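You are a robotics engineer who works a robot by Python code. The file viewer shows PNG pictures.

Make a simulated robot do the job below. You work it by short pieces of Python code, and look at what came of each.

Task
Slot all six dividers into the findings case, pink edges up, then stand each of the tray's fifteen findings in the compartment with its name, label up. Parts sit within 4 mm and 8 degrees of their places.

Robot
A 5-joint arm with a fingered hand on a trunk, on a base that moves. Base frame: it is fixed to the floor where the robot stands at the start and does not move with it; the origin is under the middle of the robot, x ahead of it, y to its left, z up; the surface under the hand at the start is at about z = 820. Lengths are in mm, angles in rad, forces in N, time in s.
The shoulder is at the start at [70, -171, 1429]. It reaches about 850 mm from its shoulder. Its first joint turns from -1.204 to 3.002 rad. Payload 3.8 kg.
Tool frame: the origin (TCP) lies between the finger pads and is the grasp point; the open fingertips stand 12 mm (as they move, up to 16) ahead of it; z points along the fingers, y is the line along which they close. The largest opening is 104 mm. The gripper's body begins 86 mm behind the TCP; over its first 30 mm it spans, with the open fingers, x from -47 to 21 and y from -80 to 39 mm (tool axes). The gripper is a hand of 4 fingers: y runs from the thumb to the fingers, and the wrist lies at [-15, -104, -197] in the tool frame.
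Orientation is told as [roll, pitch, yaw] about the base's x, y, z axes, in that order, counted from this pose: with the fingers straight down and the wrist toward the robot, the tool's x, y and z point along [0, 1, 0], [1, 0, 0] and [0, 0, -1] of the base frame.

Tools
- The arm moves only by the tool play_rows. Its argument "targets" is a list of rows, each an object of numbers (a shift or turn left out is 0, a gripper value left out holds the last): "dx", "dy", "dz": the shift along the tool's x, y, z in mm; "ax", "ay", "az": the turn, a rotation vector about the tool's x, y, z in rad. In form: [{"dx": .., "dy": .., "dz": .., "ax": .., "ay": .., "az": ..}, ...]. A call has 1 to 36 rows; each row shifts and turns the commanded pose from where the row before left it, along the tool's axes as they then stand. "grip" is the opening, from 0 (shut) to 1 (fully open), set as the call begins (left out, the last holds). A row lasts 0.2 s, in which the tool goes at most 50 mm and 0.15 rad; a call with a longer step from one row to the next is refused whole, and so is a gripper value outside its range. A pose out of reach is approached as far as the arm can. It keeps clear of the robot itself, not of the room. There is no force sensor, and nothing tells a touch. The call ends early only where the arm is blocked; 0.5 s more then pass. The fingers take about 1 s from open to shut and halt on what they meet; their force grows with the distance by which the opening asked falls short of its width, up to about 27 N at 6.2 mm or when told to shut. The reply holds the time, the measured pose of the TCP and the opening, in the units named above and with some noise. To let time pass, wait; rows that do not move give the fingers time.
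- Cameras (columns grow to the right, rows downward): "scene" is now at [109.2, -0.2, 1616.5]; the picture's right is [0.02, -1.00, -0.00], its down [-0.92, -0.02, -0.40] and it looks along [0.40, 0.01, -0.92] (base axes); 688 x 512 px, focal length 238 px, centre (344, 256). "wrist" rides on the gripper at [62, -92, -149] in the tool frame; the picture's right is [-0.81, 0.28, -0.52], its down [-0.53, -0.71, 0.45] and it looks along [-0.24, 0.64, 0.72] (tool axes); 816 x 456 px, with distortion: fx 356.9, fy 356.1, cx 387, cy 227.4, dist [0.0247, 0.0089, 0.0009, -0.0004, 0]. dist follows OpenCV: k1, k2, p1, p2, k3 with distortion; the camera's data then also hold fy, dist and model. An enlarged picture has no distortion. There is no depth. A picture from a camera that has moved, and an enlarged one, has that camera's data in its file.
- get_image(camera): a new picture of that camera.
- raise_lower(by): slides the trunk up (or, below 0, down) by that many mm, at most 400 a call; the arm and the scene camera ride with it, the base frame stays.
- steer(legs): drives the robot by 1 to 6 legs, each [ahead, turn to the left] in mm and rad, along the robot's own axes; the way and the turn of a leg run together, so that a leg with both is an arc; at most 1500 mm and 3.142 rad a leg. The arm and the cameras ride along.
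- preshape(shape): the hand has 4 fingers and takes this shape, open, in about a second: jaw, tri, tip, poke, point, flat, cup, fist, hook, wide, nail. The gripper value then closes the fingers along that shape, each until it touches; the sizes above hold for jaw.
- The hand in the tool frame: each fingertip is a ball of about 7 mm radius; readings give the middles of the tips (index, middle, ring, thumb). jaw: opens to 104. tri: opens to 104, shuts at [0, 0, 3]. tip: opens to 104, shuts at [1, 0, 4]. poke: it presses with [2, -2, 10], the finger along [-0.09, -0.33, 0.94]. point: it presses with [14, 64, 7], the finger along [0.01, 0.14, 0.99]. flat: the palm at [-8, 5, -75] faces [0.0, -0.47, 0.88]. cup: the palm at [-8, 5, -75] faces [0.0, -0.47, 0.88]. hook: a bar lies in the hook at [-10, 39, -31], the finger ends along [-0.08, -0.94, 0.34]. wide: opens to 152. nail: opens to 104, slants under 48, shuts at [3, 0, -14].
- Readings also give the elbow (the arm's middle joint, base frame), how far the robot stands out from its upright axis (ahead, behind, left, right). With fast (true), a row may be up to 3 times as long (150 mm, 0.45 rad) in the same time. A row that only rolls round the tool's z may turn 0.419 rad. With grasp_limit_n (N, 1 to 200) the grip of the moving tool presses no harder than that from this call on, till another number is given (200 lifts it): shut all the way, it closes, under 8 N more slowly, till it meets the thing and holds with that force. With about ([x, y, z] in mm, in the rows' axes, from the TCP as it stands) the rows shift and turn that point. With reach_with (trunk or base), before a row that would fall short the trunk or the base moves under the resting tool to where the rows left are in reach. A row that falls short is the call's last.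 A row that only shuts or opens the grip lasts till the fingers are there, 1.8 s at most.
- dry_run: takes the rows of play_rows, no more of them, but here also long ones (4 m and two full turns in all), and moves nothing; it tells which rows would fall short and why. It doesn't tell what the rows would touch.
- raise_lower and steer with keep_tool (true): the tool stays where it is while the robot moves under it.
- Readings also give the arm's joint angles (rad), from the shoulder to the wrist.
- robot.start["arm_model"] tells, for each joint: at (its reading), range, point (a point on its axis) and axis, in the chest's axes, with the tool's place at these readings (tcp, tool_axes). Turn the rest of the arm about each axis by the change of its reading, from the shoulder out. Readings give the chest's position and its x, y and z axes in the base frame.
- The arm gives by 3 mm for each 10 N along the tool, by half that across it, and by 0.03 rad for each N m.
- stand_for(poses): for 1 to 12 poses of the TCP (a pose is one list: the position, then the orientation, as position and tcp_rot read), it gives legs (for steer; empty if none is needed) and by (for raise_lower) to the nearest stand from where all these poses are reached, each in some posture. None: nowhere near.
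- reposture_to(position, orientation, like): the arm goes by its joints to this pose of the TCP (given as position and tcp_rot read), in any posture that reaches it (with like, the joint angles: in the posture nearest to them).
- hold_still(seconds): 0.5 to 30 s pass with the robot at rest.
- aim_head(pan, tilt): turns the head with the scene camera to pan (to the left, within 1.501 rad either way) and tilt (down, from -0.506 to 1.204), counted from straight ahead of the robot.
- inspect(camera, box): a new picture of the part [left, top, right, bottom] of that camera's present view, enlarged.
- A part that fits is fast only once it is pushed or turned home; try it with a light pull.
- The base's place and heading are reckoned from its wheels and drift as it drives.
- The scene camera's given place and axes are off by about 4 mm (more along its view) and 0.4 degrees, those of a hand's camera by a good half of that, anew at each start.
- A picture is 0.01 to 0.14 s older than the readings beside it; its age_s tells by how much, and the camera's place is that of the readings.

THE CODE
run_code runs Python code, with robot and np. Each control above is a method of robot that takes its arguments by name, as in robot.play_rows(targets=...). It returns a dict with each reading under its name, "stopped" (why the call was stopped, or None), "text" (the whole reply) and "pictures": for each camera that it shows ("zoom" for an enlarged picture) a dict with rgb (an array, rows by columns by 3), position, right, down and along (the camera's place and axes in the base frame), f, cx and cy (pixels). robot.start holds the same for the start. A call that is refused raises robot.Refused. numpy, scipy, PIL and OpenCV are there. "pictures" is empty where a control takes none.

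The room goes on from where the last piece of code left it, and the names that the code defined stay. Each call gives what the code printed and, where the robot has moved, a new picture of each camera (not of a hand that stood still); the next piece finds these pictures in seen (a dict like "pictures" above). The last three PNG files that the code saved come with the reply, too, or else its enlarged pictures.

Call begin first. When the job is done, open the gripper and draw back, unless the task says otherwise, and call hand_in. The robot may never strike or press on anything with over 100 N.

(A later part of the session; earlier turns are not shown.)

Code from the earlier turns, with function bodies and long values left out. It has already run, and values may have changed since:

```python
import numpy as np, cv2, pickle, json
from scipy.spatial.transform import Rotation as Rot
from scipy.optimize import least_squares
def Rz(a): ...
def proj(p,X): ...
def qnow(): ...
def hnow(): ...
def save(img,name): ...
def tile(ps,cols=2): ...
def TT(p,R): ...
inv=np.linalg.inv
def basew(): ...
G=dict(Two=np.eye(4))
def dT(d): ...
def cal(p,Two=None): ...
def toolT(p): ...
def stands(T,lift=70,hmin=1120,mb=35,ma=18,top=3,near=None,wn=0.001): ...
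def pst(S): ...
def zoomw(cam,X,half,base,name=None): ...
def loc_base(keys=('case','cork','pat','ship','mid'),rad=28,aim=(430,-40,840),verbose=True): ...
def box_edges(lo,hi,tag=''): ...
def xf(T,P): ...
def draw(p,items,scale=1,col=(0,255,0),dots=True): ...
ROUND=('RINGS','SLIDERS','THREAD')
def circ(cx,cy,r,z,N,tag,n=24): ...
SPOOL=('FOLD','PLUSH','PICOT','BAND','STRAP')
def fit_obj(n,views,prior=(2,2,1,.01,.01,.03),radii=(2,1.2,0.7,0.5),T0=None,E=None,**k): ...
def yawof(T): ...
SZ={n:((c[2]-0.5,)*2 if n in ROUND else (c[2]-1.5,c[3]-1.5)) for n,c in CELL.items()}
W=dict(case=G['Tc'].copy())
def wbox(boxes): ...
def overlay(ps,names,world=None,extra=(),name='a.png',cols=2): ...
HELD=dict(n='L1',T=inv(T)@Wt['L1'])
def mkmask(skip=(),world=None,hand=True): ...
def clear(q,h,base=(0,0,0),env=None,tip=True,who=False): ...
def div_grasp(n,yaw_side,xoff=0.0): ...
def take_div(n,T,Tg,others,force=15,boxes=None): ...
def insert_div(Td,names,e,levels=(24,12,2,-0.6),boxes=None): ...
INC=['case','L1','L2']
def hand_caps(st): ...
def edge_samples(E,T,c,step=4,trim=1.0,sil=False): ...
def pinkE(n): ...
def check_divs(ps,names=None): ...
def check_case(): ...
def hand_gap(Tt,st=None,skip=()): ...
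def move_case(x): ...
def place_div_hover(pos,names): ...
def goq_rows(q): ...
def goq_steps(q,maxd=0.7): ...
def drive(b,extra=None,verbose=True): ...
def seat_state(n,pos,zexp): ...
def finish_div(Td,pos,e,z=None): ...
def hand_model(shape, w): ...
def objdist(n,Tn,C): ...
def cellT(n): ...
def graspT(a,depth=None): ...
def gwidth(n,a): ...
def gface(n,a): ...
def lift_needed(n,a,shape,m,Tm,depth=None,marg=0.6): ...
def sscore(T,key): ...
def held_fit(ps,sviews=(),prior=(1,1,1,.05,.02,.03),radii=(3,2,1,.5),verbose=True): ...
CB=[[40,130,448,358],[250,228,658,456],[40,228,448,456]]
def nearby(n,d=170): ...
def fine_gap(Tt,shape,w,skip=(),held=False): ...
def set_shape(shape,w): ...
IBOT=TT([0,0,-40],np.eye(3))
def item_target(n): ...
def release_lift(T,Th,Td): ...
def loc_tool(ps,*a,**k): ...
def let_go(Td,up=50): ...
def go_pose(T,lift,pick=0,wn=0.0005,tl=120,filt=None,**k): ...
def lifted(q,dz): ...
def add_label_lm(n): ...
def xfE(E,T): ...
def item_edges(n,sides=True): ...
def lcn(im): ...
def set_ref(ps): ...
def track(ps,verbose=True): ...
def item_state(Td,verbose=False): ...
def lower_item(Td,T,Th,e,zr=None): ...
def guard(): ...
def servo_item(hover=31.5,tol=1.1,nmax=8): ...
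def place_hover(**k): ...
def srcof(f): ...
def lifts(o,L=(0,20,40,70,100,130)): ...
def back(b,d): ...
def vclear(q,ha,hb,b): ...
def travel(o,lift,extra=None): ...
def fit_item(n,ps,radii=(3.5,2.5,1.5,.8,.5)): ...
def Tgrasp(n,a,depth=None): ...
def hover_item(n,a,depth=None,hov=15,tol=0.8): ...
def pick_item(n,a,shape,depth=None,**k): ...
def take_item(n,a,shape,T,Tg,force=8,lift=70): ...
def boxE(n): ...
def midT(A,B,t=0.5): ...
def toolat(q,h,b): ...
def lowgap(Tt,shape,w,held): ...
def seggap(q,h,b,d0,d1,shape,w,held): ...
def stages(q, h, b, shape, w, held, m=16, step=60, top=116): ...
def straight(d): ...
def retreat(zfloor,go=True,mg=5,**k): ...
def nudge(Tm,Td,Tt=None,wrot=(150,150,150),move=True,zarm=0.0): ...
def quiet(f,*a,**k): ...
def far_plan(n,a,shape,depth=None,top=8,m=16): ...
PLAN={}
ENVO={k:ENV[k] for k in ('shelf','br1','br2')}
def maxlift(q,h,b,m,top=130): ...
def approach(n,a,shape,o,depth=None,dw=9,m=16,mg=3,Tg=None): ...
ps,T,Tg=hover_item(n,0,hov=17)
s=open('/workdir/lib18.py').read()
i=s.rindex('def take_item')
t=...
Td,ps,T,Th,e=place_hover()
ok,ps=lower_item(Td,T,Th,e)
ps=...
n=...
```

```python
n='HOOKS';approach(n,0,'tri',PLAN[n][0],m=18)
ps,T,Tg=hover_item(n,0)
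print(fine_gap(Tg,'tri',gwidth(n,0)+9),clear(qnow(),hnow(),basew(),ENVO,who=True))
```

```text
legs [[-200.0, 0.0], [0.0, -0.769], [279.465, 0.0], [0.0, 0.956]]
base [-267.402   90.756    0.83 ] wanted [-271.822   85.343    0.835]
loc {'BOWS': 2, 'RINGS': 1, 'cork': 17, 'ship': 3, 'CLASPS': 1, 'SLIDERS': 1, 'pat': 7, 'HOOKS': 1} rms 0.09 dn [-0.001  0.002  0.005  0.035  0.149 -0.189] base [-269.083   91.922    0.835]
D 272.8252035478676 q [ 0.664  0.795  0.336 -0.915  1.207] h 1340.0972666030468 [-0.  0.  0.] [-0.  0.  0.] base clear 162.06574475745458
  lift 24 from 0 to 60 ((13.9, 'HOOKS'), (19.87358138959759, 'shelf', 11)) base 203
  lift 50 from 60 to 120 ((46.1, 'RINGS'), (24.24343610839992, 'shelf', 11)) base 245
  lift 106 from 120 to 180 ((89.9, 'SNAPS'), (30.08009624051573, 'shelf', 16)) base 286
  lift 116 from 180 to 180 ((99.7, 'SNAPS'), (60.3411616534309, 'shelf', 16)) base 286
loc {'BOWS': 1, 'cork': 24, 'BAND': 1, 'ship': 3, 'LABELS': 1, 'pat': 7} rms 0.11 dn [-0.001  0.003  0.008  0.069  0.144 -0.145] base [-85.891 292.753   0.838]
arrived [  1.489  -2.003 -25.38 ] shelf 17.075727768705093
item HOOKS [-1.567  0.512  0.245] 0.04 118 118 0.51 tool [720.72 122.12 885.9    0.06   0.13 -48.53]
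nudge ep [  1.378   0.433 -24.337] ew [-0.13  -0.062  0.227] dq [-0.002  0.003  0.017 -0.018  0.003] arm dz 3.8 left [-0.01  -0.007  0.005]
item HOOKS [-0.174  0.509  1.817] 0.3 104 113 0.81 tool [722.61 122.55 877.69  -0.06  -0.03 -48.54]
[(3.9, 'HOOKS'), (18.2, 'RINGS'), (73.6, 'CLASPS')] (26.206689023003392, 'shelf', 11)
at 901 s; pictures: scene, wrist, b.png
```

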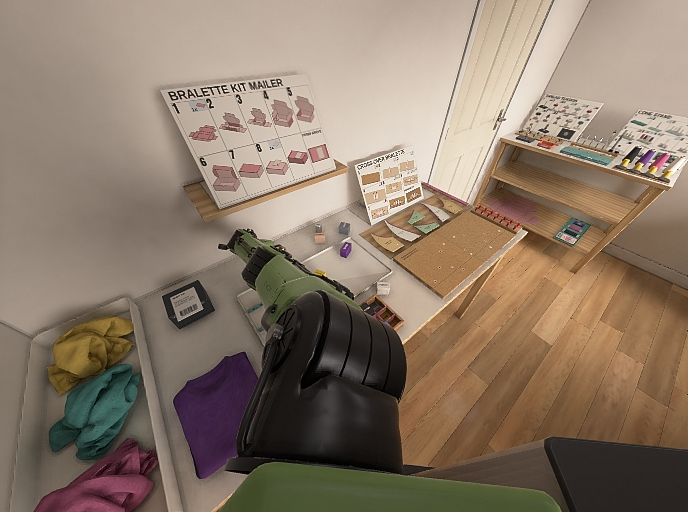

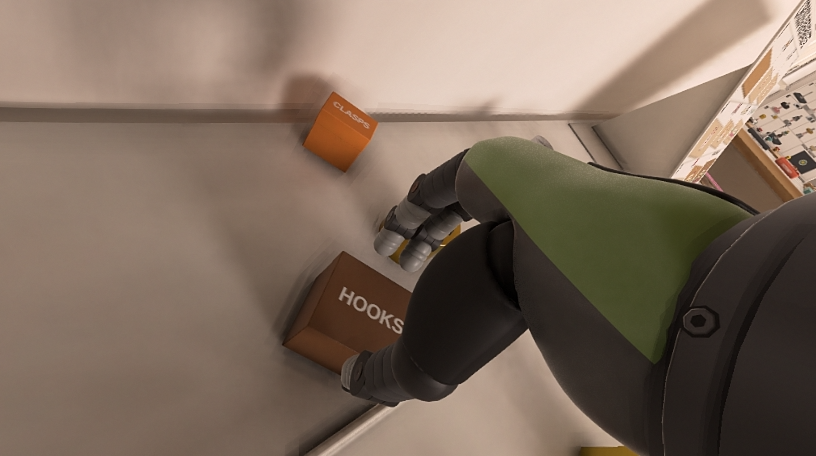

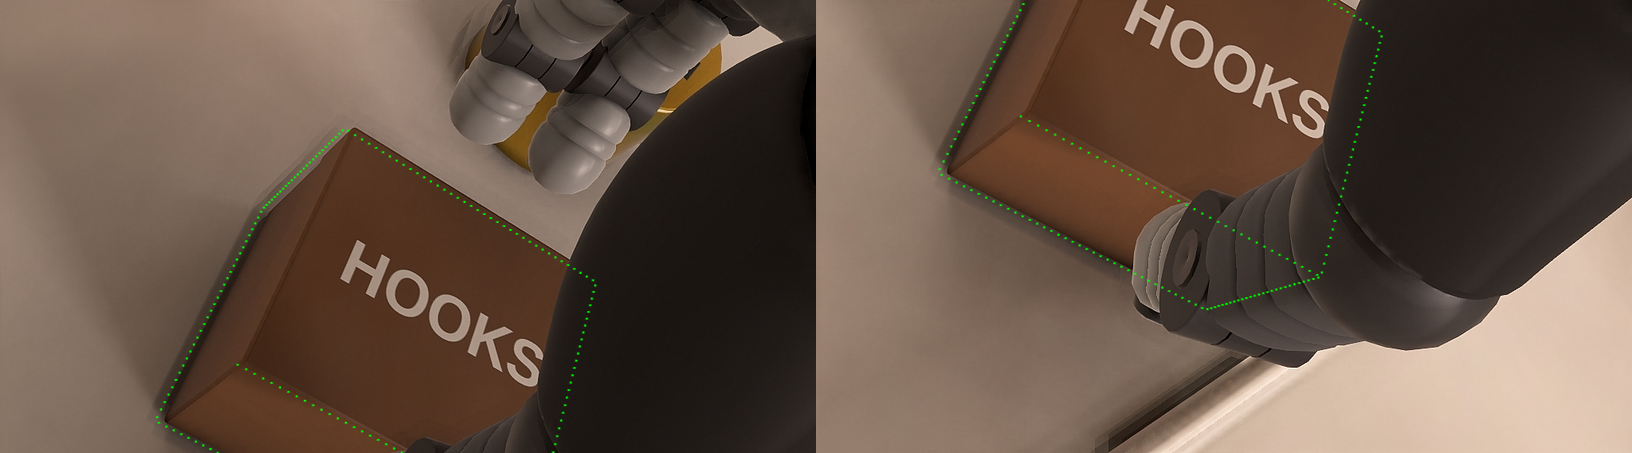

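```python
ps,Th=take_item(n,0,'tri',T,Tg,lift=22)
```

```text
item HOOKS [-0.147 -0.065  1.46 ] -0.06 103 104 0.79 tool [722.81 122.2  862.73   0.12   0.2  -48.58]
item in tool [ 0.066 -0.661 -1.052]
ref points [376, 323]
opening 43.5 width 47.0 [[9.5, 29.3, 4.3], [-9.3, 30.0, 3.4], [-25.3, -5.5, -64.9], [0.5, -29.3, 3.4]]
tracked [-0.212  0.273  0.684] [0.56  0.578 0.271] {'n': 525, 'tot': 634}
tracked [-0.383  0.354  0.93 ] [1.195 0.773 0.25 ] {'n': 466, 'tot': 627}
tracked [0.005 0.106 0.308] [0.677 0.353 0.143] {'n': 487, 'tot': 632}
held [-0.527 -1.034 -1.62 ] up in tool [-0.006 -0.001 -1.   ] moved [-0.38  -0.696  0.265] [-0.212 -0.192 -0.221] 95 114 0.47
edge fit bottom minus tracked [-0.246 -0.845  0.266]
ref points [364, 272]
opening 43.5
at 906 s; pictures: scene, wrist, a.png
```

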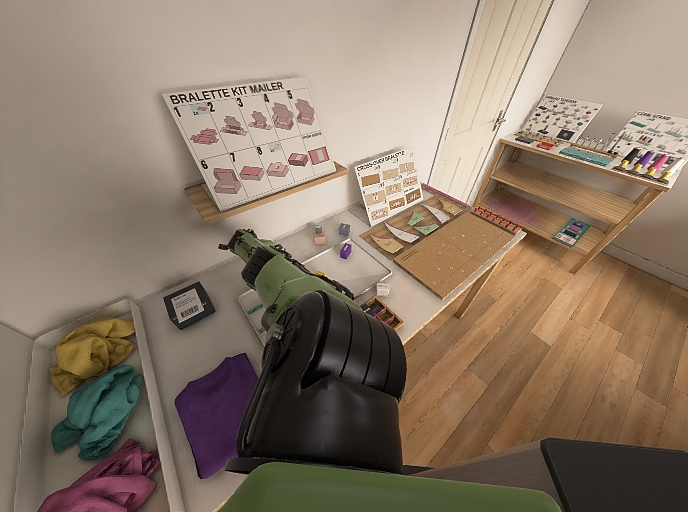

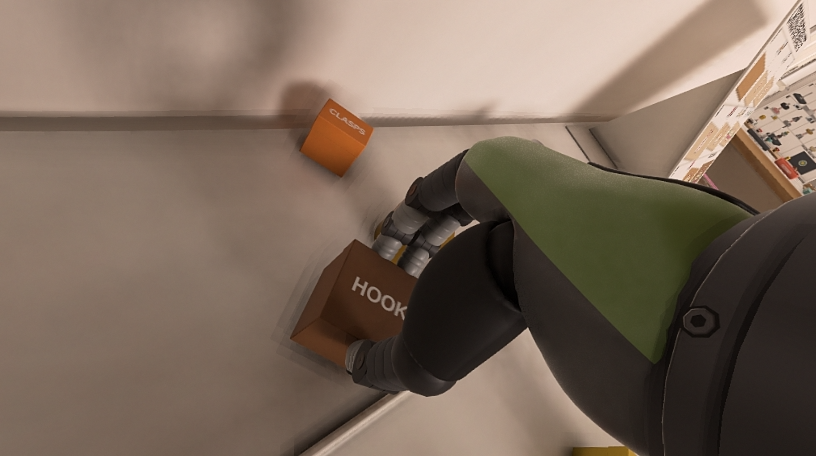

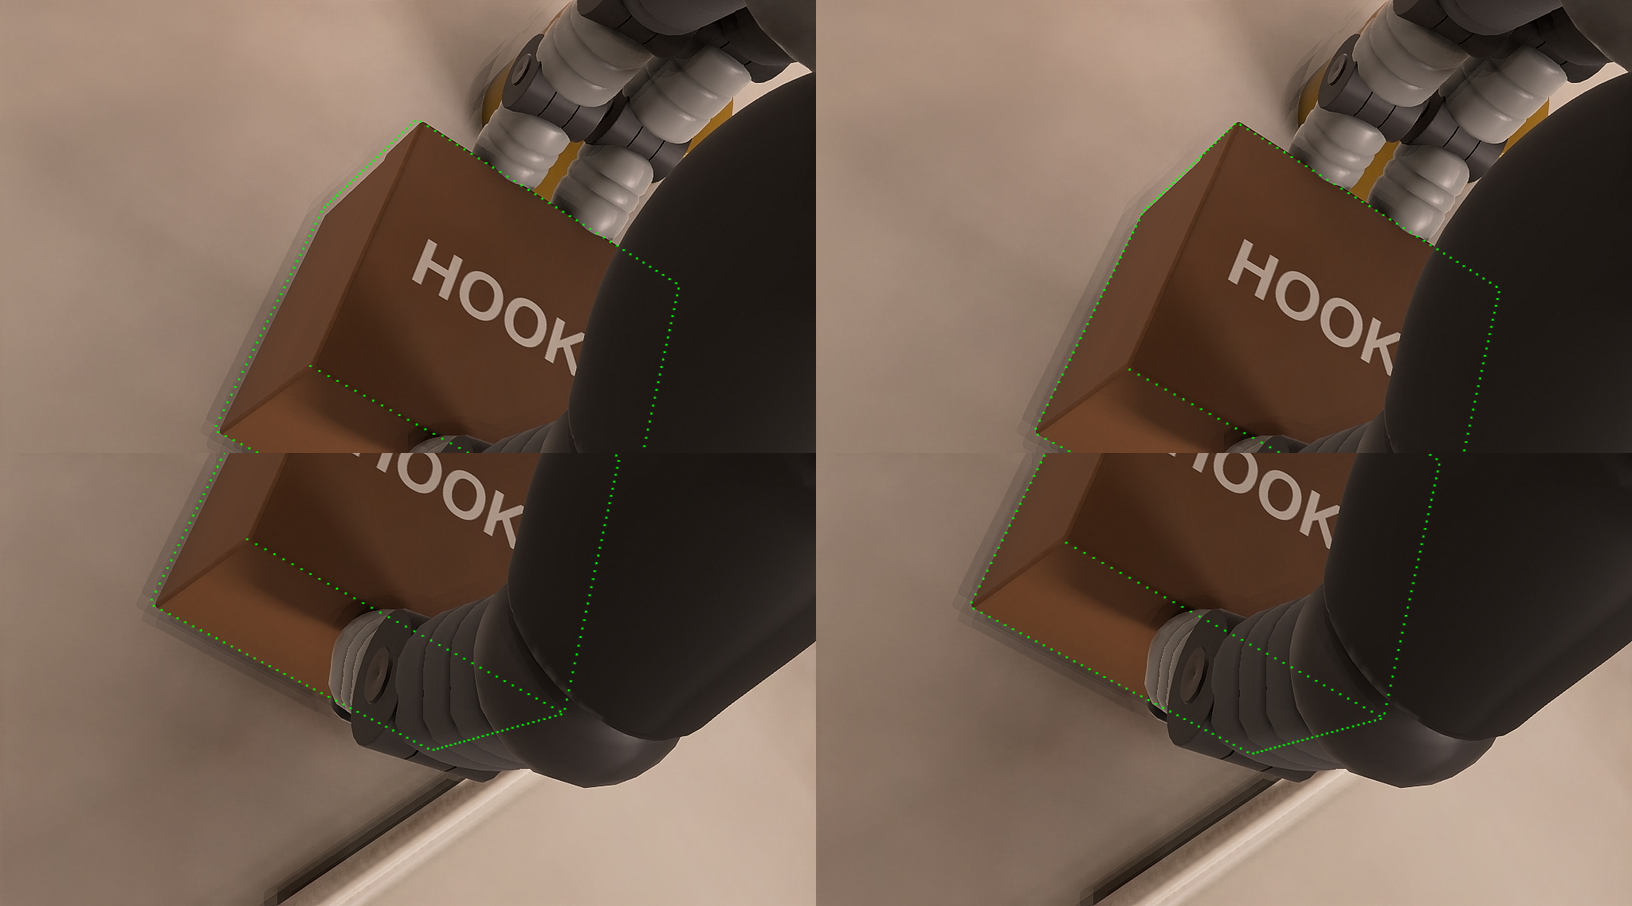

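```python
def use_edge(ps):
    HELD['T']=G['He'].copy();HELD['x0']=HELD['T'][0,3];Th=held_fit(ps);set_ref(ps);return Th
Th=use_edge(ps)
retreat(822.3,m=17);straight(-60)
Td,ps,T,Th,e=place_hover()
overlay([ps[2],ps[3]],[],extra=[(boxE(n),Th)])
```

```text
held [-0.543 -1.044 -1.641] up in tool [-0.007 -0.001 -1.   ] moved [-0.011 -0.015  0.021] [ 0.034 -0.003  0.009] 94 113 0.47
ref points [361, 271]
  lift 26 from 0 to 60 ((11.1, 'tray'), (17.509837081832146, 'shelf', 11)) base 202
  lift 48 from 60 to 120 ((33.0, 'tray'), (23.382557707899323, 'shelf', 11)) base 243
  lift 102 from 120 to 180 ((55.8, 'SNAPS'), (31.19728293898779, 'shelf', 16)) base 284
  lift 116 from 180 to 180 ((69.8, 'SNAPS'), (57.72507447802626, 'shelf', 16)) base 284
  b [-301.  220.] 40 q [-1.05  1.6   1.66 -0.47  2.17] h 1333 score 2.85 arm 140 base 254 self 158 room 4.0 dh 7 dq 0.06
legs [[-200.0, 0.0], [0.0, 0.423], [267.845, 0.0], [0.0, -0.562]]
base [-297.388  222.843    0.692] wanted [-300.591  220.274    0.696]
refused at [-0.473  1.33   1.216 -0.623  1.843] -> rows
rows joint error [-0.024  0.016  0.011 -0.002  0.033]
loc {'BOWS': 2, 'RINGS': 1, 'SNAPS': 1, 'BAND': 2, 'ship': 3, 'PICOT': 3, 'CLASPS': 1} rms 0.12 dn [-0.     0.018  0.046  0.033  0.091 -0.099] base [-294.388  224.408    0.686]
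track [ 0.547 -0.139 -0.702] [-1.715  1.427 -1.475] {'n': 282, 'tot': 471}
ik q [-0.958  1.481  1.652 -0.448  2.013] h 1336.6 ep [ 0.001 -0.    -0.   ] er [ 0.002 -0.001  0.001] clear (254.77719011605916, 'cork', 12)
track [ 0.553 -0.17  -0.698] [-1.723  1.469 -1.515] {'n': 279, 'tot': 450}
ERR bottom [ 0.434  1.037 54.577] max xy [0.472 1.157] rot [-0.25   0.067  0.015] cam 1596
nudge ep [ -0.28   -1.046 -54.578] ew [ 0.25  -0.067 -0.015] dq [ 0.006 -0.01  -0.005  0.007 -0.009] arm dz -1.1 left [ 0.033 -0.047  0.018]
track [ 0.599 -0.208 -0.78 ] [-1.786  1.437 -1.526] {'n': 285, 'tot': 450}
ERR bottom [ 0.019 -1.493 30.498] max xy [0.049 1.518] rot [-0.216 -0.065  0.06 ] cam 1555
nudge ep [  0.025   1.492 -30.498] ew [ 0.216  0.065 -0.06 ] dq [-0.     0.002  0.002  0.001  0.006] arm dz 0.4 left [-0.007  0.021 -0.006]
track [ 0.651 -0.24  -0.861] [-1.893  1.322 -1.6  ] {'n': 277, 'tot': 455}
ERR bottom [-0.615 -0.263 30.817] max xy [0.62  0.399] rot [ 0.291  0.052 -0.01 ] cam 1593
at 935 s; pictures: scene, wrist, a.png
```

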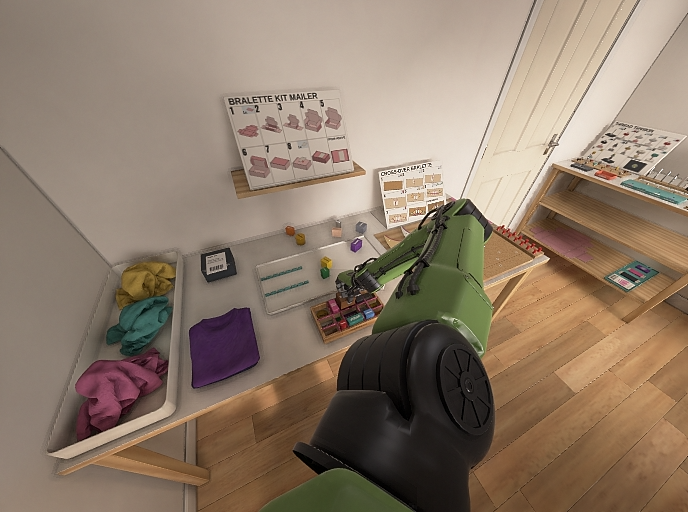

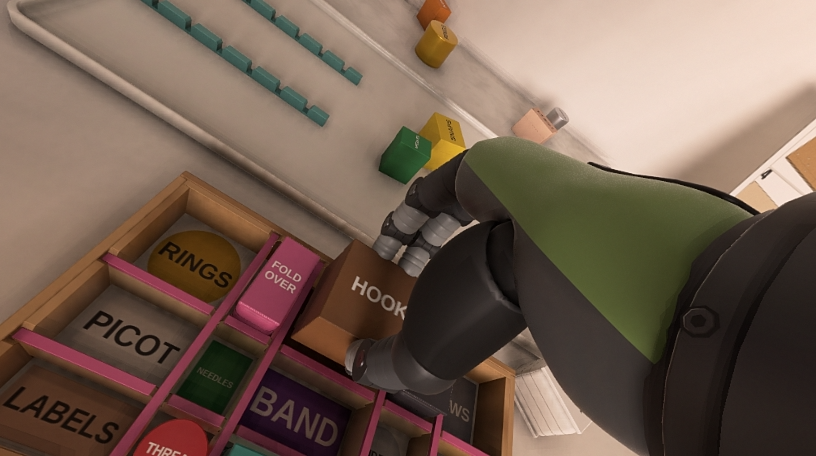

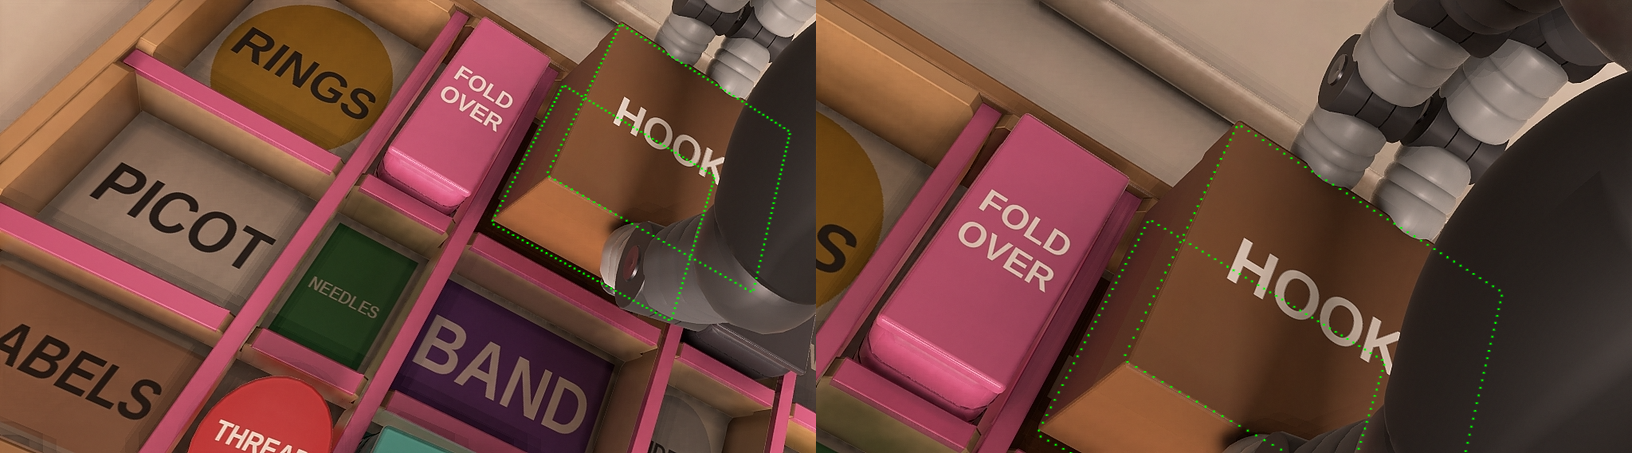

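```python
H1=HELD['T'].copy();HELD['T']=HELD['Tref'].copy();Te=held_fit(ps[3:]);He=HELD['T'].copy();HELD['T']=H1
z=wbox([[275,230,465,375]])
for p in z:p['dn']=G['lastdn']
save(tile([draw(z[0],[(boxE(n),Th)]),draw(z[0],[(boxE(n),T@HELD['Tref'])])]),'a.png')
for X in (Th,T@HELD['Tref'],Te): print((inv(Td)@X@IBOT)[:3,3],np.degrees(Rot.from_matrix((inv(Td)@X)[:3,:3]).as_rotvec()))
```

```text
held [-0.219 -0.738 -0.865] up in tool [-0.048 -0.001 -0.999] moved [ 0.305  0.319 -0.779] [ 2.35  -0.002 -1.43 ] 86 103 0.94
[-0.615 -0.263 -9.183] [ 0.291  0.052 -0.01 ]
[-0.386  1.26  -8.291] [ 2.184 -1.275  1.586]
[-0.099  3.255 -8.953] [ 4.55  -1.216  0.183]
at 935 s; pictures: a.png
```

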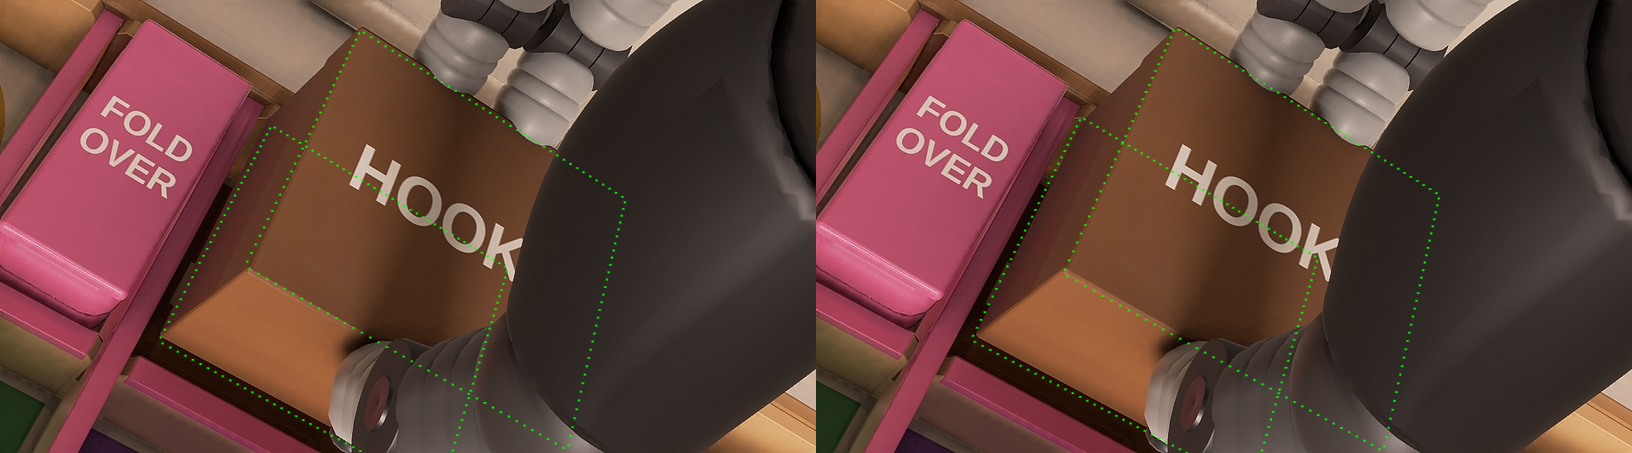

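```python
src='''
def track(ps,verbose=True):
    Tt=toolT(ps[0]);H0=HELD['Tref'];ob=[];n=HELD['n']
    for p,r in zip(ps,HELD['ref']):
        k=np.linalg.norm(r['Wm'],axis=2).max(1)>(0.3 if n in SPOOL else 0.95)
        if k.sum()<4: continue
        P,Wm=r['P'][k],r['Wm'][k];c=cal(p);g=lcn(p['rgb']);p0=(r['uv'][k]-.5).astype(np.float32);p1=(proj(c,xf(Tt@HELD['T'],P))-.5).astype(np.float32)
        q,st,err=cv2.calcOpticalFlowPyrLK(r['g'],g,p0,p1.copy(),winSize=(19,19),maxLevel=1,flags=cv2.OPTFLOW_USE_INITIAL_FLOW,minEigThreshold=1e-6)
        ok=(st[:,0]>0)&(err[:,0]<22)&~mkmask([n],hand=False)(c,xf(Tt@HELD['T'],P),None);ob.append((c,P[ok],q[ok]+.5,Wm[ok]))
    pr=np.array([.5,.5,.5,.015,.015,.03]);N=sum(len(o[1]) for o in ob)
    def f(x): return np.concatenate([np.einsum('nij,nj->ni',Wm,proj(c,xf(Tt@H0@dT(x),P))-q).ravel()/1.0 for c,P,q,Wm in ob if len(P)]+[x/pr])
    if N<8: print('track lost',N);G['hinfo']=dict(n=0,tot=N);return Tt@HELD['T']
    s=least_squares(f,np.zeros(6),x_scale=pr,loss='cauchy',f_scale=1.0);cnt=lambda x:int((np.linalg.norm(f(x)[:-6].reshape(-1,2),axis=1)<1.0).sum())
    n1,n0=cnt(s.x),cnt(np.zeros(6));x=np.zeros(6) if n0>=0.85*n1 else s.x
    HELD['T']=H0@dT(x);G['hinfo']=dict(n=max(n0,n1),tot=N,n0=n0)
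    if verbose: print('track',x[:3],np.degrees(x[3:]),G['hinfo'])
    return Tt@HELD['T']
'''
open('/workdir/lib19.py','a').write(src);exec(src)
HELD['T']=HELD['Tref'].copy();Th=track(ps[3:])
```

```text
track [ 0.147  0.09  -0.048] [-0.615 -0.127 -0.462] {'n': 212, 'tot': 257, 'n0': 169}
at 935 s; pictures: none, as the robot has not moved
```

```python
Td,ps,T,Th,e=servo_item()
ok,ps=lower_item(Td,T,Th,e);print(ok)
if ok: ps=let_go(Td)
else: save(tile([ps[2],ps[3]]),'a.png')
for n,a in (('RINGS',np.radians(-158)),):
    print(n,fine_gap(Tgrasp(n,a),'tri',gwidth(n,a)+9),fine_gap(cellT(n)@graspT(a),'tri',gwidth(n,a)+4.5,skip=[n]));PLAN[n]=far_plan(n,a,'tri',top=6)
```

```text
track [ 0.24   0.028 -0.203] [-0.86  -0.121 -0.67 ] {'n': 213, 'tot': 262, 'n0': 169}
ERR bottom [-0.034  0.707 31.469] max xy [1.124 1.081] rot [ 1.323 -1.385  0.902] cam 1579
nudge ep [  0.125  -0.706 -31.469] ew [-1.323  1.385 -0.902] dq [-0.054  0.072  0.016 -0.025  0.086] arm dz 4.2 left [-0.214  0.439 -0.128]
track [ 0.166  0.074 -0.085] [-0.717 -0.273 -0.565] {'n': 213, 'tot': 261, 'n0': 168}
ERR bottom [-0.021  1.168 31.824] max xy [0.434 1.174] rot [ 0.36  -0.898 -0.009] cam 1623
nudge ep [  0.121  -1.168 -31.824] ew [-0.36   0.898  0.009] dq [-0.026  0.032 -0.005  0.009  0.036] arm dz 0.5 left [-0.074  0.201 -0.05 ]
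track [ 0.232  0.03  -0.18 ] [-0.83  -0.068 -0.623] {'n': 213, 'tot': 254, 'n0': 166}
ERR bottom [-0.157  0.221 31.053] max xy [0.159 0.368] rot [-0.318  0.12  -0.005] cam 1535
release height 2.5
track [ 0.133  0.095 -0.024] [-0.638 -0.356 -0.504] {'n': 213, 'tot': 258, 'n0': 170}
ERR bottom [-0.149  0.479 20.79 ] max xy [0.243 0.593] rot [-0.17  -0.109  0.089] cam 1509
track [ 0.293 -0.017 -0.285] [-0.934  0.032 -0.663] {'n': 213, 'tot': 244, 'n0': 171}
ERR bottom [-0.208  0.151  5.951] max xy [0.248 0.361] rot [-0.387  0.224 -0.082] cam 1417
True
HOOKS in its cell: off [0.443 0.761 4.846] [ 0.778 -1.931  0.682] 210 211
RINGS [(4.4, 'RINGS'), (52.0, 'CLASPS'), (121.6, 'LABELS')] [(0.1, 'case'), (0.8, 'L1'), (2.2, 'S3')]
  b [ 10. 242.] 37 q [ 0.46  0.69  0.9  -1.23  1.24] h 1329 score 1.97 arm 17 base 94 self 153 room 4.0 dh 24 dq 0.08
     stages [20, 22, 56, 116] in (11.4, 'RINGS') out (7.2, 'tray') base 240
  b [-25. 146.] 47 q [ 0.52  0.74  0.8  -1.28  1.32] h 1310 score 1.93 arm 17 base 107 self 161 room 4.2 dh 28 dq 0.08
     stages [20, 20, 36, 102, 116] in (12.1, 'RINGS') out (5.2, 'tray') base 275
  b [ 43. 333.] 26 q [ 0.47  0.65  0.96 -1.19  1.1 ] h 1322 score 1.90 arm 18 base 84 self 153 room 4.1 dh 25 dq 0.08
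     stages [22, 24, 92, 116] in (11.8, 'RINGS') out (9.2, 'tray') base 207
  b [-36.  27.] 59 q [ 0.56  0.78  0.66 -1.29  1.45] h 1314 score 1.85 arm 12 base 94 self 164 room 4.1 dh 27 dq 0.08
     stages [16, 18, 20, 50, 102, 116] in (8.0, 'RINGS') out (4.5, 'BAND') base 254
  b [-56. -80.] 73 q [ 0.72  0.92  0.38 -1.26  1.47] h 1270 score 1.75 arm 11 base 94 self 176 room 4.2 dh 33 dq 0.09
     stages [14, 16, 10, 16, 24, 42, 84, 100, 116] in (-3.7, 'LABELS') out (-7.3, 'LABELS') base 187
  b [129. 369.] 15 q [ 0.35  0.57  1.43 -1.46  1.01] h 1275 score 1.40 arm 18 base 27 self 138 room 4.6 dh 33 dq 0.10
     stages [22, 26, 96, 116] in (10.4, 'RINGS') out (11.2, 'tray') base 129
at 944 s; pictures: scene, wrist, a.png
```

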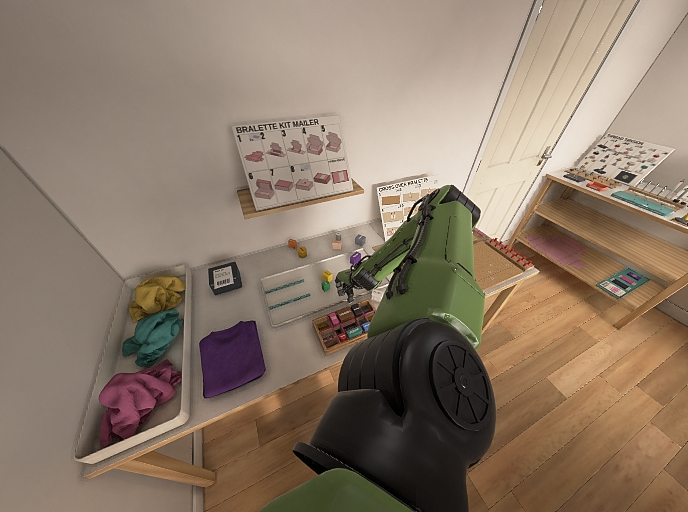

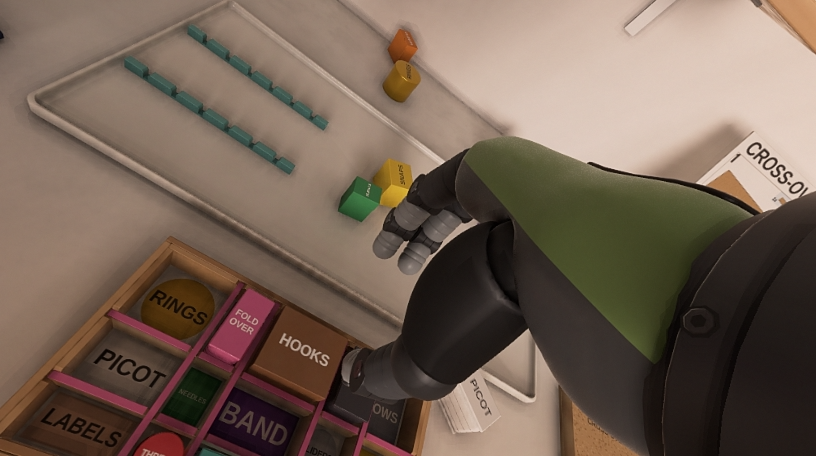

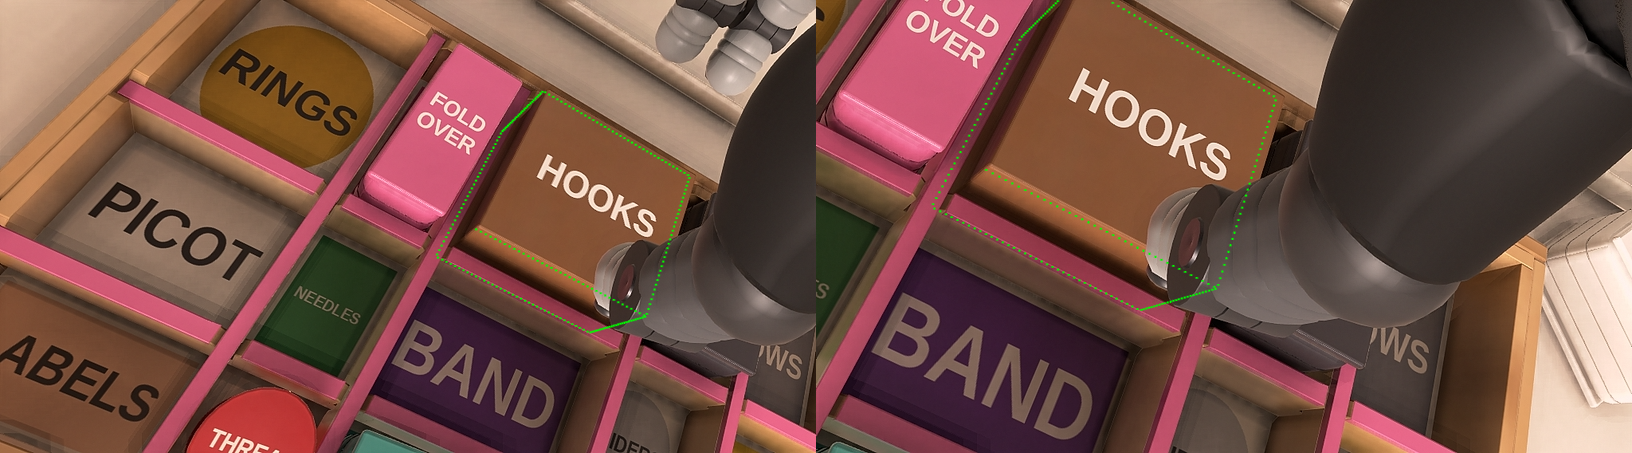

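```python
ps=wbox(CB+[[190,270,400,440]]);T=loc_tool(ps,[m for m in INC if m!='HOOKS'])
sv=loc_base(rad=5)
z=zoomw('scene',cellT('HOOKS')[:3,3],55,sv[0])
save(tile([draw(ps[3],[(boxE('HOOKS'),cellT('HOOKS')),(boxE('FOLD'),W['FOLD'])]),ps[3]]),'a.png')
save(tile([draw(z,[(boxE('HOOKS'),cellT('HOOKS'))]),z]),'b.png')
```

```text
tool [313.53  -6.03 988.85  -0.01   0.03   1.73] dn [-1.243 -0.817  1.281 -1.566  4.67  -2.197] 1731 1954 0.78
loc {'BOWS': 2, 'RINGS': 1, 'SNAPS': 1, 'BAND': 2, 'ship': 3, 'PICOT': 3, 'CLASPS': 1} rms 0.17 dn [ 0.    -0.044 -0.121  0.437  0.043 -0.043] base [-295.976  224.851    0.686]
at 944 s; pictures: a.png, b.png
```

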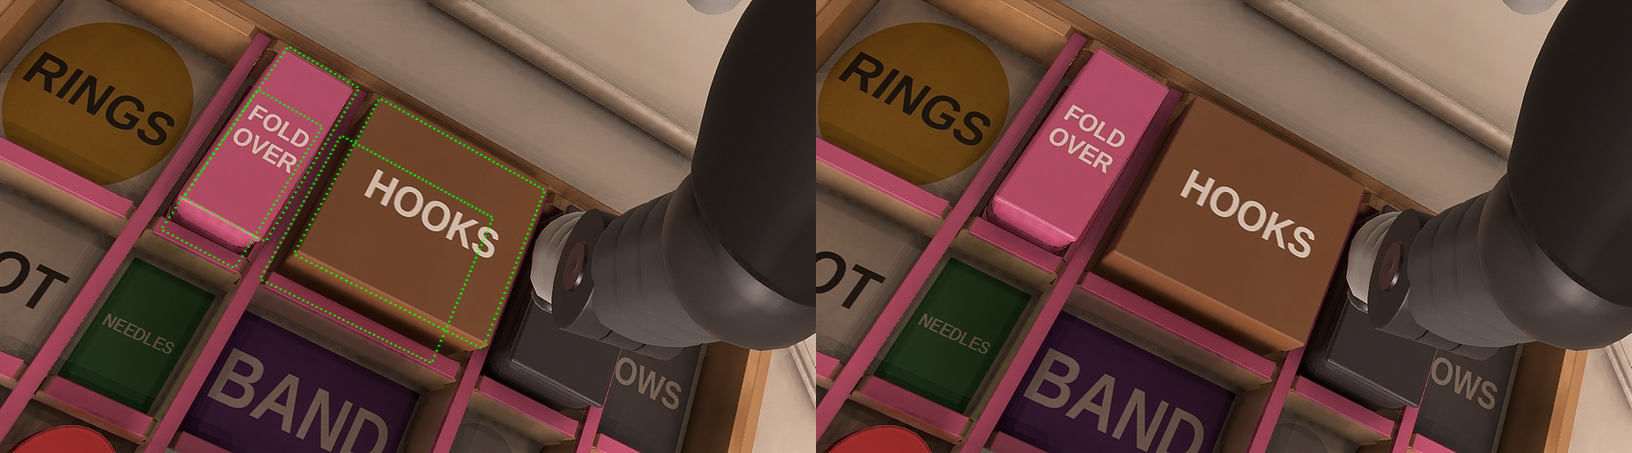

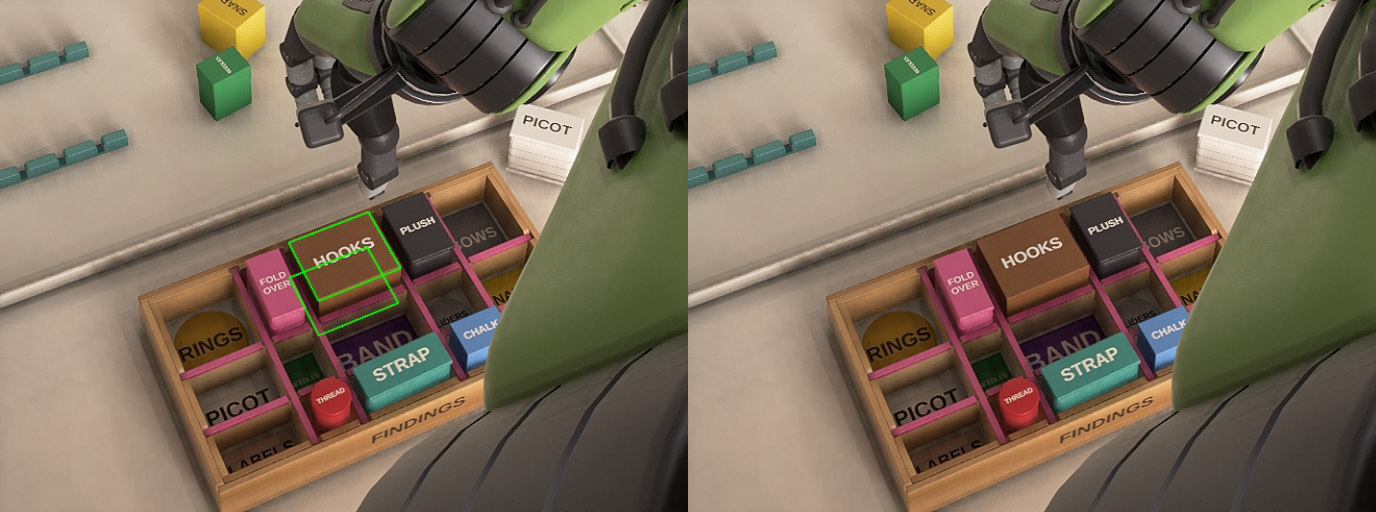

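```python
def topE(n,g=0.8):
    dx,dy=np.array(SZ[n])+g;ez=np.eye(3)[2]
    if n in ROUND:
        rad=lambda a:np.array([np.cos(a),np.sin(a),0]);return circ(0,0,dx/2,0,lambda a:[ez,rad(a)],'top')
    return [(a,b,N,'top') for a,b,N,t in box_edges([-dx/2,-dy/2,-40],[dx/2,dy/2,0]) if a[2]==0 and b[2]==0]
Tn,x,info=fit_obj('HOOKS',[ps[3],z],(2,2,3,.03,.03,.05),radii=(2,1.5,1,.6),T0=cellT('HOOKS'),E=topE('HOOKS'),step=2);print(x[:3],np.degrees(x[3:]),info['n'],info['tot'],info['rms'])
W['HOOKS']=cellT('HOOKS')@TT([x[0],x[1],0],Rz(x[5]))
n='RINGS'
for ad in (-180,-170,-158,-145,-135,-120):
    a=np.radians(ad);Tg=Tgrasp(n,a);S=stands(Tg,60,up=22,mb=25,ma=10,top=1)
    print(ad,round(np.degrees(yawof(W[n])+a)),fine_gap(cellT(n)@graspT(a),'tri',gwidth(n,a)+4.5,skip=[n,'case','L1','L2','S1','S2','S3','S4'])[:2]);pst(S)
```

```text
[-1.59   1.077  6.445] [0.975 0.908 0.945] 124 125 0.4503424832179232
-180 -72 [(19.4, 'FOLD'), (35.5, 'THREAD')]
  b [  8. 278.] 39 q [ 0.56  0.78  0.84 -1.48  1.48] h 1274 score 1.73 arm 12 base 90 self 164 room 3.8 dh 40 dq 0.10
-170 -62 [(13.6, 'FOLD'), (32.9, 'THREAD')]
  b [ 22. 310.] 33 q [ 0.51  0.73  0.9  -1.35  1.31] h 1294 score 1.93 arm 15 base 90 self 159 room 4.2 dh 32 dq 0.09
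-158 -50 [(6.4, 'FOLD'), (32.8, 'THREAD')]
  b [ 10. 242.] 37 q [ 0.46  0.69  0.9  -1.23  1.24] h 1329 score 2.03 arm 17 base 94 self 153 room 4.0 dh 24 dq 0.08
-145 -37 [(-1.9, 'FOLD'), (24.9, 'HOOKS')]
  b [-47. 141.] 47 q [ 0.62  0.72  0.53 -0.96  1.1 ] h 1339 score 2.04 arm 18 base 129 self 168 room 4.1 dh 21 dq 0.08
-135 -27 [(-6.0, 'FOLD'), (19.9, 'HOOKS')]
  b [-45. -72.] 65 q [ 0.61  0.75  0.47 -0.97  1.2 ] h 1344 score 2.06 arm 18 base 95 self 168 room 4.0 dh 20 dq 0.08
-120 -12 [(-8.1, 'FOLD'), (14.9, 'HOOKS')]
  b [ -43. -151.] 67 q [ 0.7   0.71  0.42 -0.86  0.97] h 1334 score 2.04 arm 18 base 92 self 174 room 4.4 dh 21 dq 0.09
at 944 s; pictures: none, as the robot has not moved
```

```python
W['HOOKS']=cellT('HOOKS')@TT([0.8,0,0],Rz(0.012))
n='RINGS';a=np.radians(-158)
pst(stands(cellT(n)@graspT(a),125,top=2))
approach(n,a,'tri',PLAN[n][2],m=16)
ps,T,Tg=hover_item(n,a)
print(fine_gap(Tg,'tri',gwidth(n,a)+9),clear(qnow(),hnow(),basew(),ENVO,who=True))
```

```text
b [-292.  356.] 23 q [ 0.92  0.51  0.31 -1.87  2.63] h 1321 score 2.01 arm 140 base 103 self 190 room 1.3 dh 27 dq 0.11
  b [-140. -114.] 23 q [ 0.94 -0.32  0.32 -1.91 -2.82] h 1335 score 1.97 arm 140 base 288 self 123 room 1.0 dh 26 dq 0.10
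legs [[-70.0, 0.0], [0.0, -0.485], [144.651, 0.0], [0.0, 0.258]]
base [-207.261  210.929    0.476] wanted [-208.49   209.152    0.459]
loc {'BOWS': 2, 'RINGS': 1, 'cork': 20, 'SNAPS': 1, 'ship': 3, 'CLASPS': 1, 'pat': 7} rms 0.11 dn [ 0.    -0.009 -0.027  0.067  0.054 -0.051] base [-209.487  209.575    0.469]
D 274.4813044344344 q [ 0.496  0.652  0.91  -1.173  1.091] h 1321.7489083456846 [0. 0. 0.] [-0. -0.  0.] base clear 86.29697239946734
  lift 22 from 0 to 60 ((11.9, 'RINGS'), (16.648544360082226, 'shelf', 10)) base 132
  lift 24 from 60 to 120 ((28.8, 'RINGS'), (23.35559801561446, 'shelf', 11)) base 181
  lift 92 from 120 to 180 ((74.1, 'SNAPS'), (30.798830925751, 'shelf', 16)) base 208
  lift 116 from 180 to 180 ((97.9, 'SNAPS'), (54.79658521843851, 'shelf', 16)) base 208
loc {'BOWS': 1, 'cork': 23, 'BAND': 2, 'ship': 3, 'LABELS': 1, 'pat': 7} rms 0.14 dn [-0.001 -0.014 -0.045  0.079  0.147 -0.132] base [ 31.644 329.849   0.468]
arrived [ -7.783  -1.919 -19.58 ] shelf 20.532976019608057
item RINGS [ 0.717 -0.662  0.165] 0.0 125 138 0.73 tool [759.43  35.02 879.27   0.15   0.21 -49.84]
nudge ep [  7.033   4.664 -17.885] ew [-0.214 -0.153  0.157] dq [ 0.022  0.008  0.043 -0.062 -0.014] arm dz 21.7 left [-0.032 -0.029  0.018]
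item RINGS [-0.438 -0.054  1.075] 0.0 82 102 0.65 tool [765.28  37.92 877.    -0.07  -0.03 -49.97]
nudge ep [  1.375   1.361 -14.705] ew [0.026 0.075 0.028] dq [ 0.005  0.     0.004 -0.008 -0.002] arm dz 3.2 left [-0.003 -0.004  0.002]
item RINGS [-0.625 -0.651 -0.316] 0.0 71 90 0.55 tool [767.32  38.96 875.34   0.01  -0.05 -50.  ]
[(4.4, 'RINGS'), (50.9, 'CLASPS'), (122.1, 'LABELS')] (23.67342452710136, 'shelf', 11)
at 975 s; pictures: scene, wrist, b.png
```

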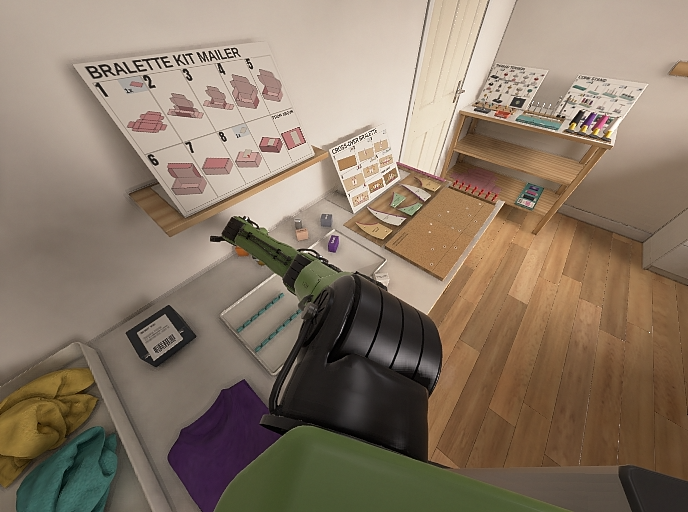

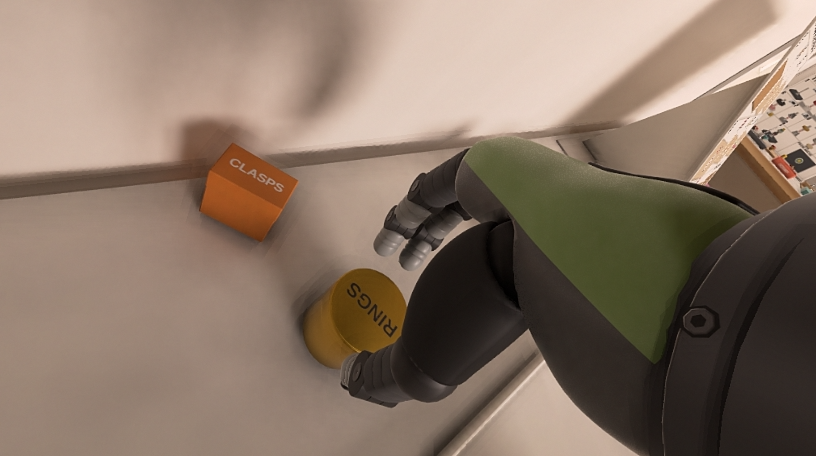

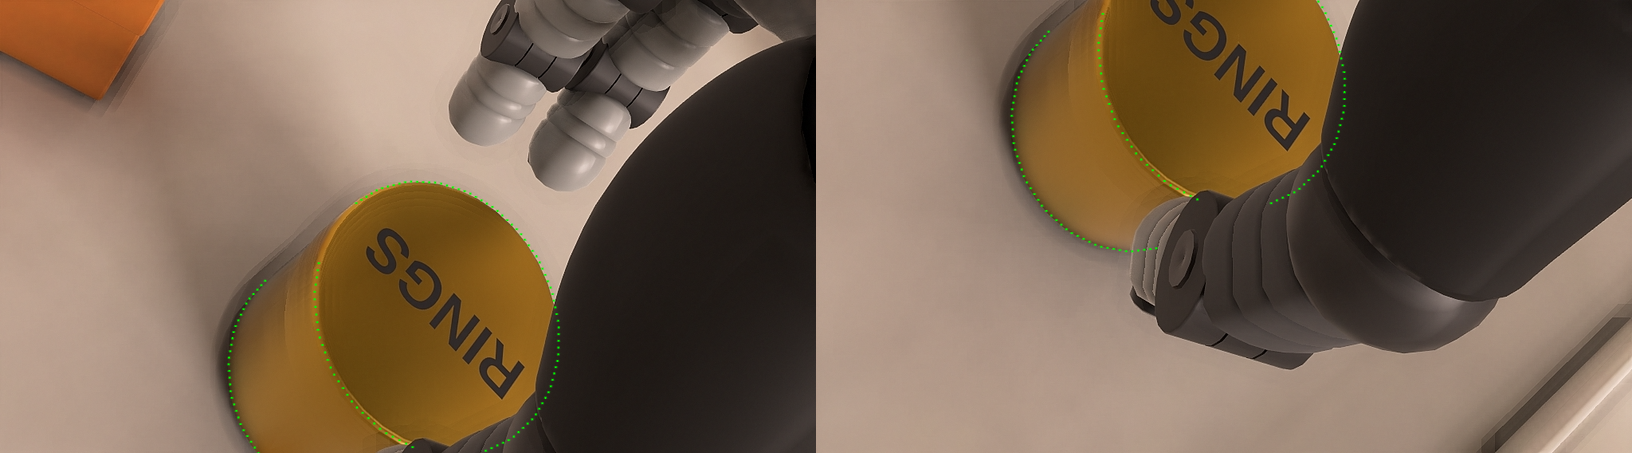

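```python
src='''
def rect_top(p,T,n,s=8):
    dx,dy=SZ[n];c=cal(p);u=np.arange(-dy/2,dy/2,1/s);v=np.arange(-dx/2,dx/2,1/s);U,V=np.meshgrid(u,v)
    P=xf(T,np.c_[-V.ravel(),-U.ravel(),np.zeros(U.size)]);uv=proj(c,P).astype(np.float32)-.5
    im=cv2.remap(p['rgb'],uv[:,0].reshape(U.shape),uv[:,1].reshape(U.shape),cv2.INTER_LINEAR)
    return im,U,V
def text_yaw(p,T,n):
    im,U,V=rect_top(p,T,n);g=np.log(im.astype(np.float32).mean(2)+8);bg=np.log(cv2.medianBlur(im,61).astype(np.float32).mean(2)+8)
    m=(np.abs(g-bg)>0.22)&((np.hypot(U,V)<SZ[n][0]/2-2.5) if n in ROUND else (np.abs(U)<SZ[n][1]/2-2)&(np.abs(V)<SZ[n][0]/2-2))&(np.abs(V)<0.22*SZ[n][0]+2)
    u,v=U[m],V[m];A=np.radians(np.arange(-15,15,.25));sc=[]
    for a in A:
        h=np.histogram(v*np.cos(a)+u*np.sin(a),bins=np.arange(-25,25,.2))[0].astype(float);h=cv2.GaussianBlur(h[None],(0,0),1.)[0];sc.append((np.diff(h)**2).sum())
    im=im.copy();im[m]=(im[m]*.5+[0,100,0]).astype(np.uint8)
    return float(np.degrees(A[np.argmax(sc)])),im
'''
open('/workdir/lib19.py','a').write(src);exec(src)
y,im=text_yaw(ps[0],W[n],n);print('text yaw',y);save(im,'c.png')
ps,Th=take_item(n,a,'tri',T,Tg,lift=20)
```

```text
text yaw 3.7499999999999996
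item RINGS [-0.185 -0.275  0.859] -0.0 55 80 0.94 tool [766.82  38.59 864.1   -0.03   0.   -49.97]
item in tool [0.255 0.416 1.018]
ref points [327, 216]
opening 42.1 width 47.0 [[9.4, 26.9, 4.1], [-9.4, 28.0, 4.7], [-24.4, -6.9, -61.4], [0.0, -29.7, 2.5]]
tracked [-0.38   0.05   0.357] [-0.014  0.238  1.017] {'n': 294, 'tot': 308, 'n0': 293}
tracked [-0.38   0.05   0.357] [-0.014  0.238  1.017] {'n': 282, 'tot': 305, 'n0': 282}
tracked [-0.38   0.05   0.357] [-0.014  0.238  1.017] {'n': 282, 'tot': 303, 'n0': 282}
held [-0.172  0.43  -0.012] up in tool [-0.003  0.024 -1.   ] moved [0.21  0.336 0.675] [ 0.39  -1.589  0.   ] 73 80 0.71
edge fit bottom minus tracked [1.319 0.608 0.691]
ref points [278, 152]
opening 42.0
at 980 s; pictures: scene, wrist, c.png, a.png
```

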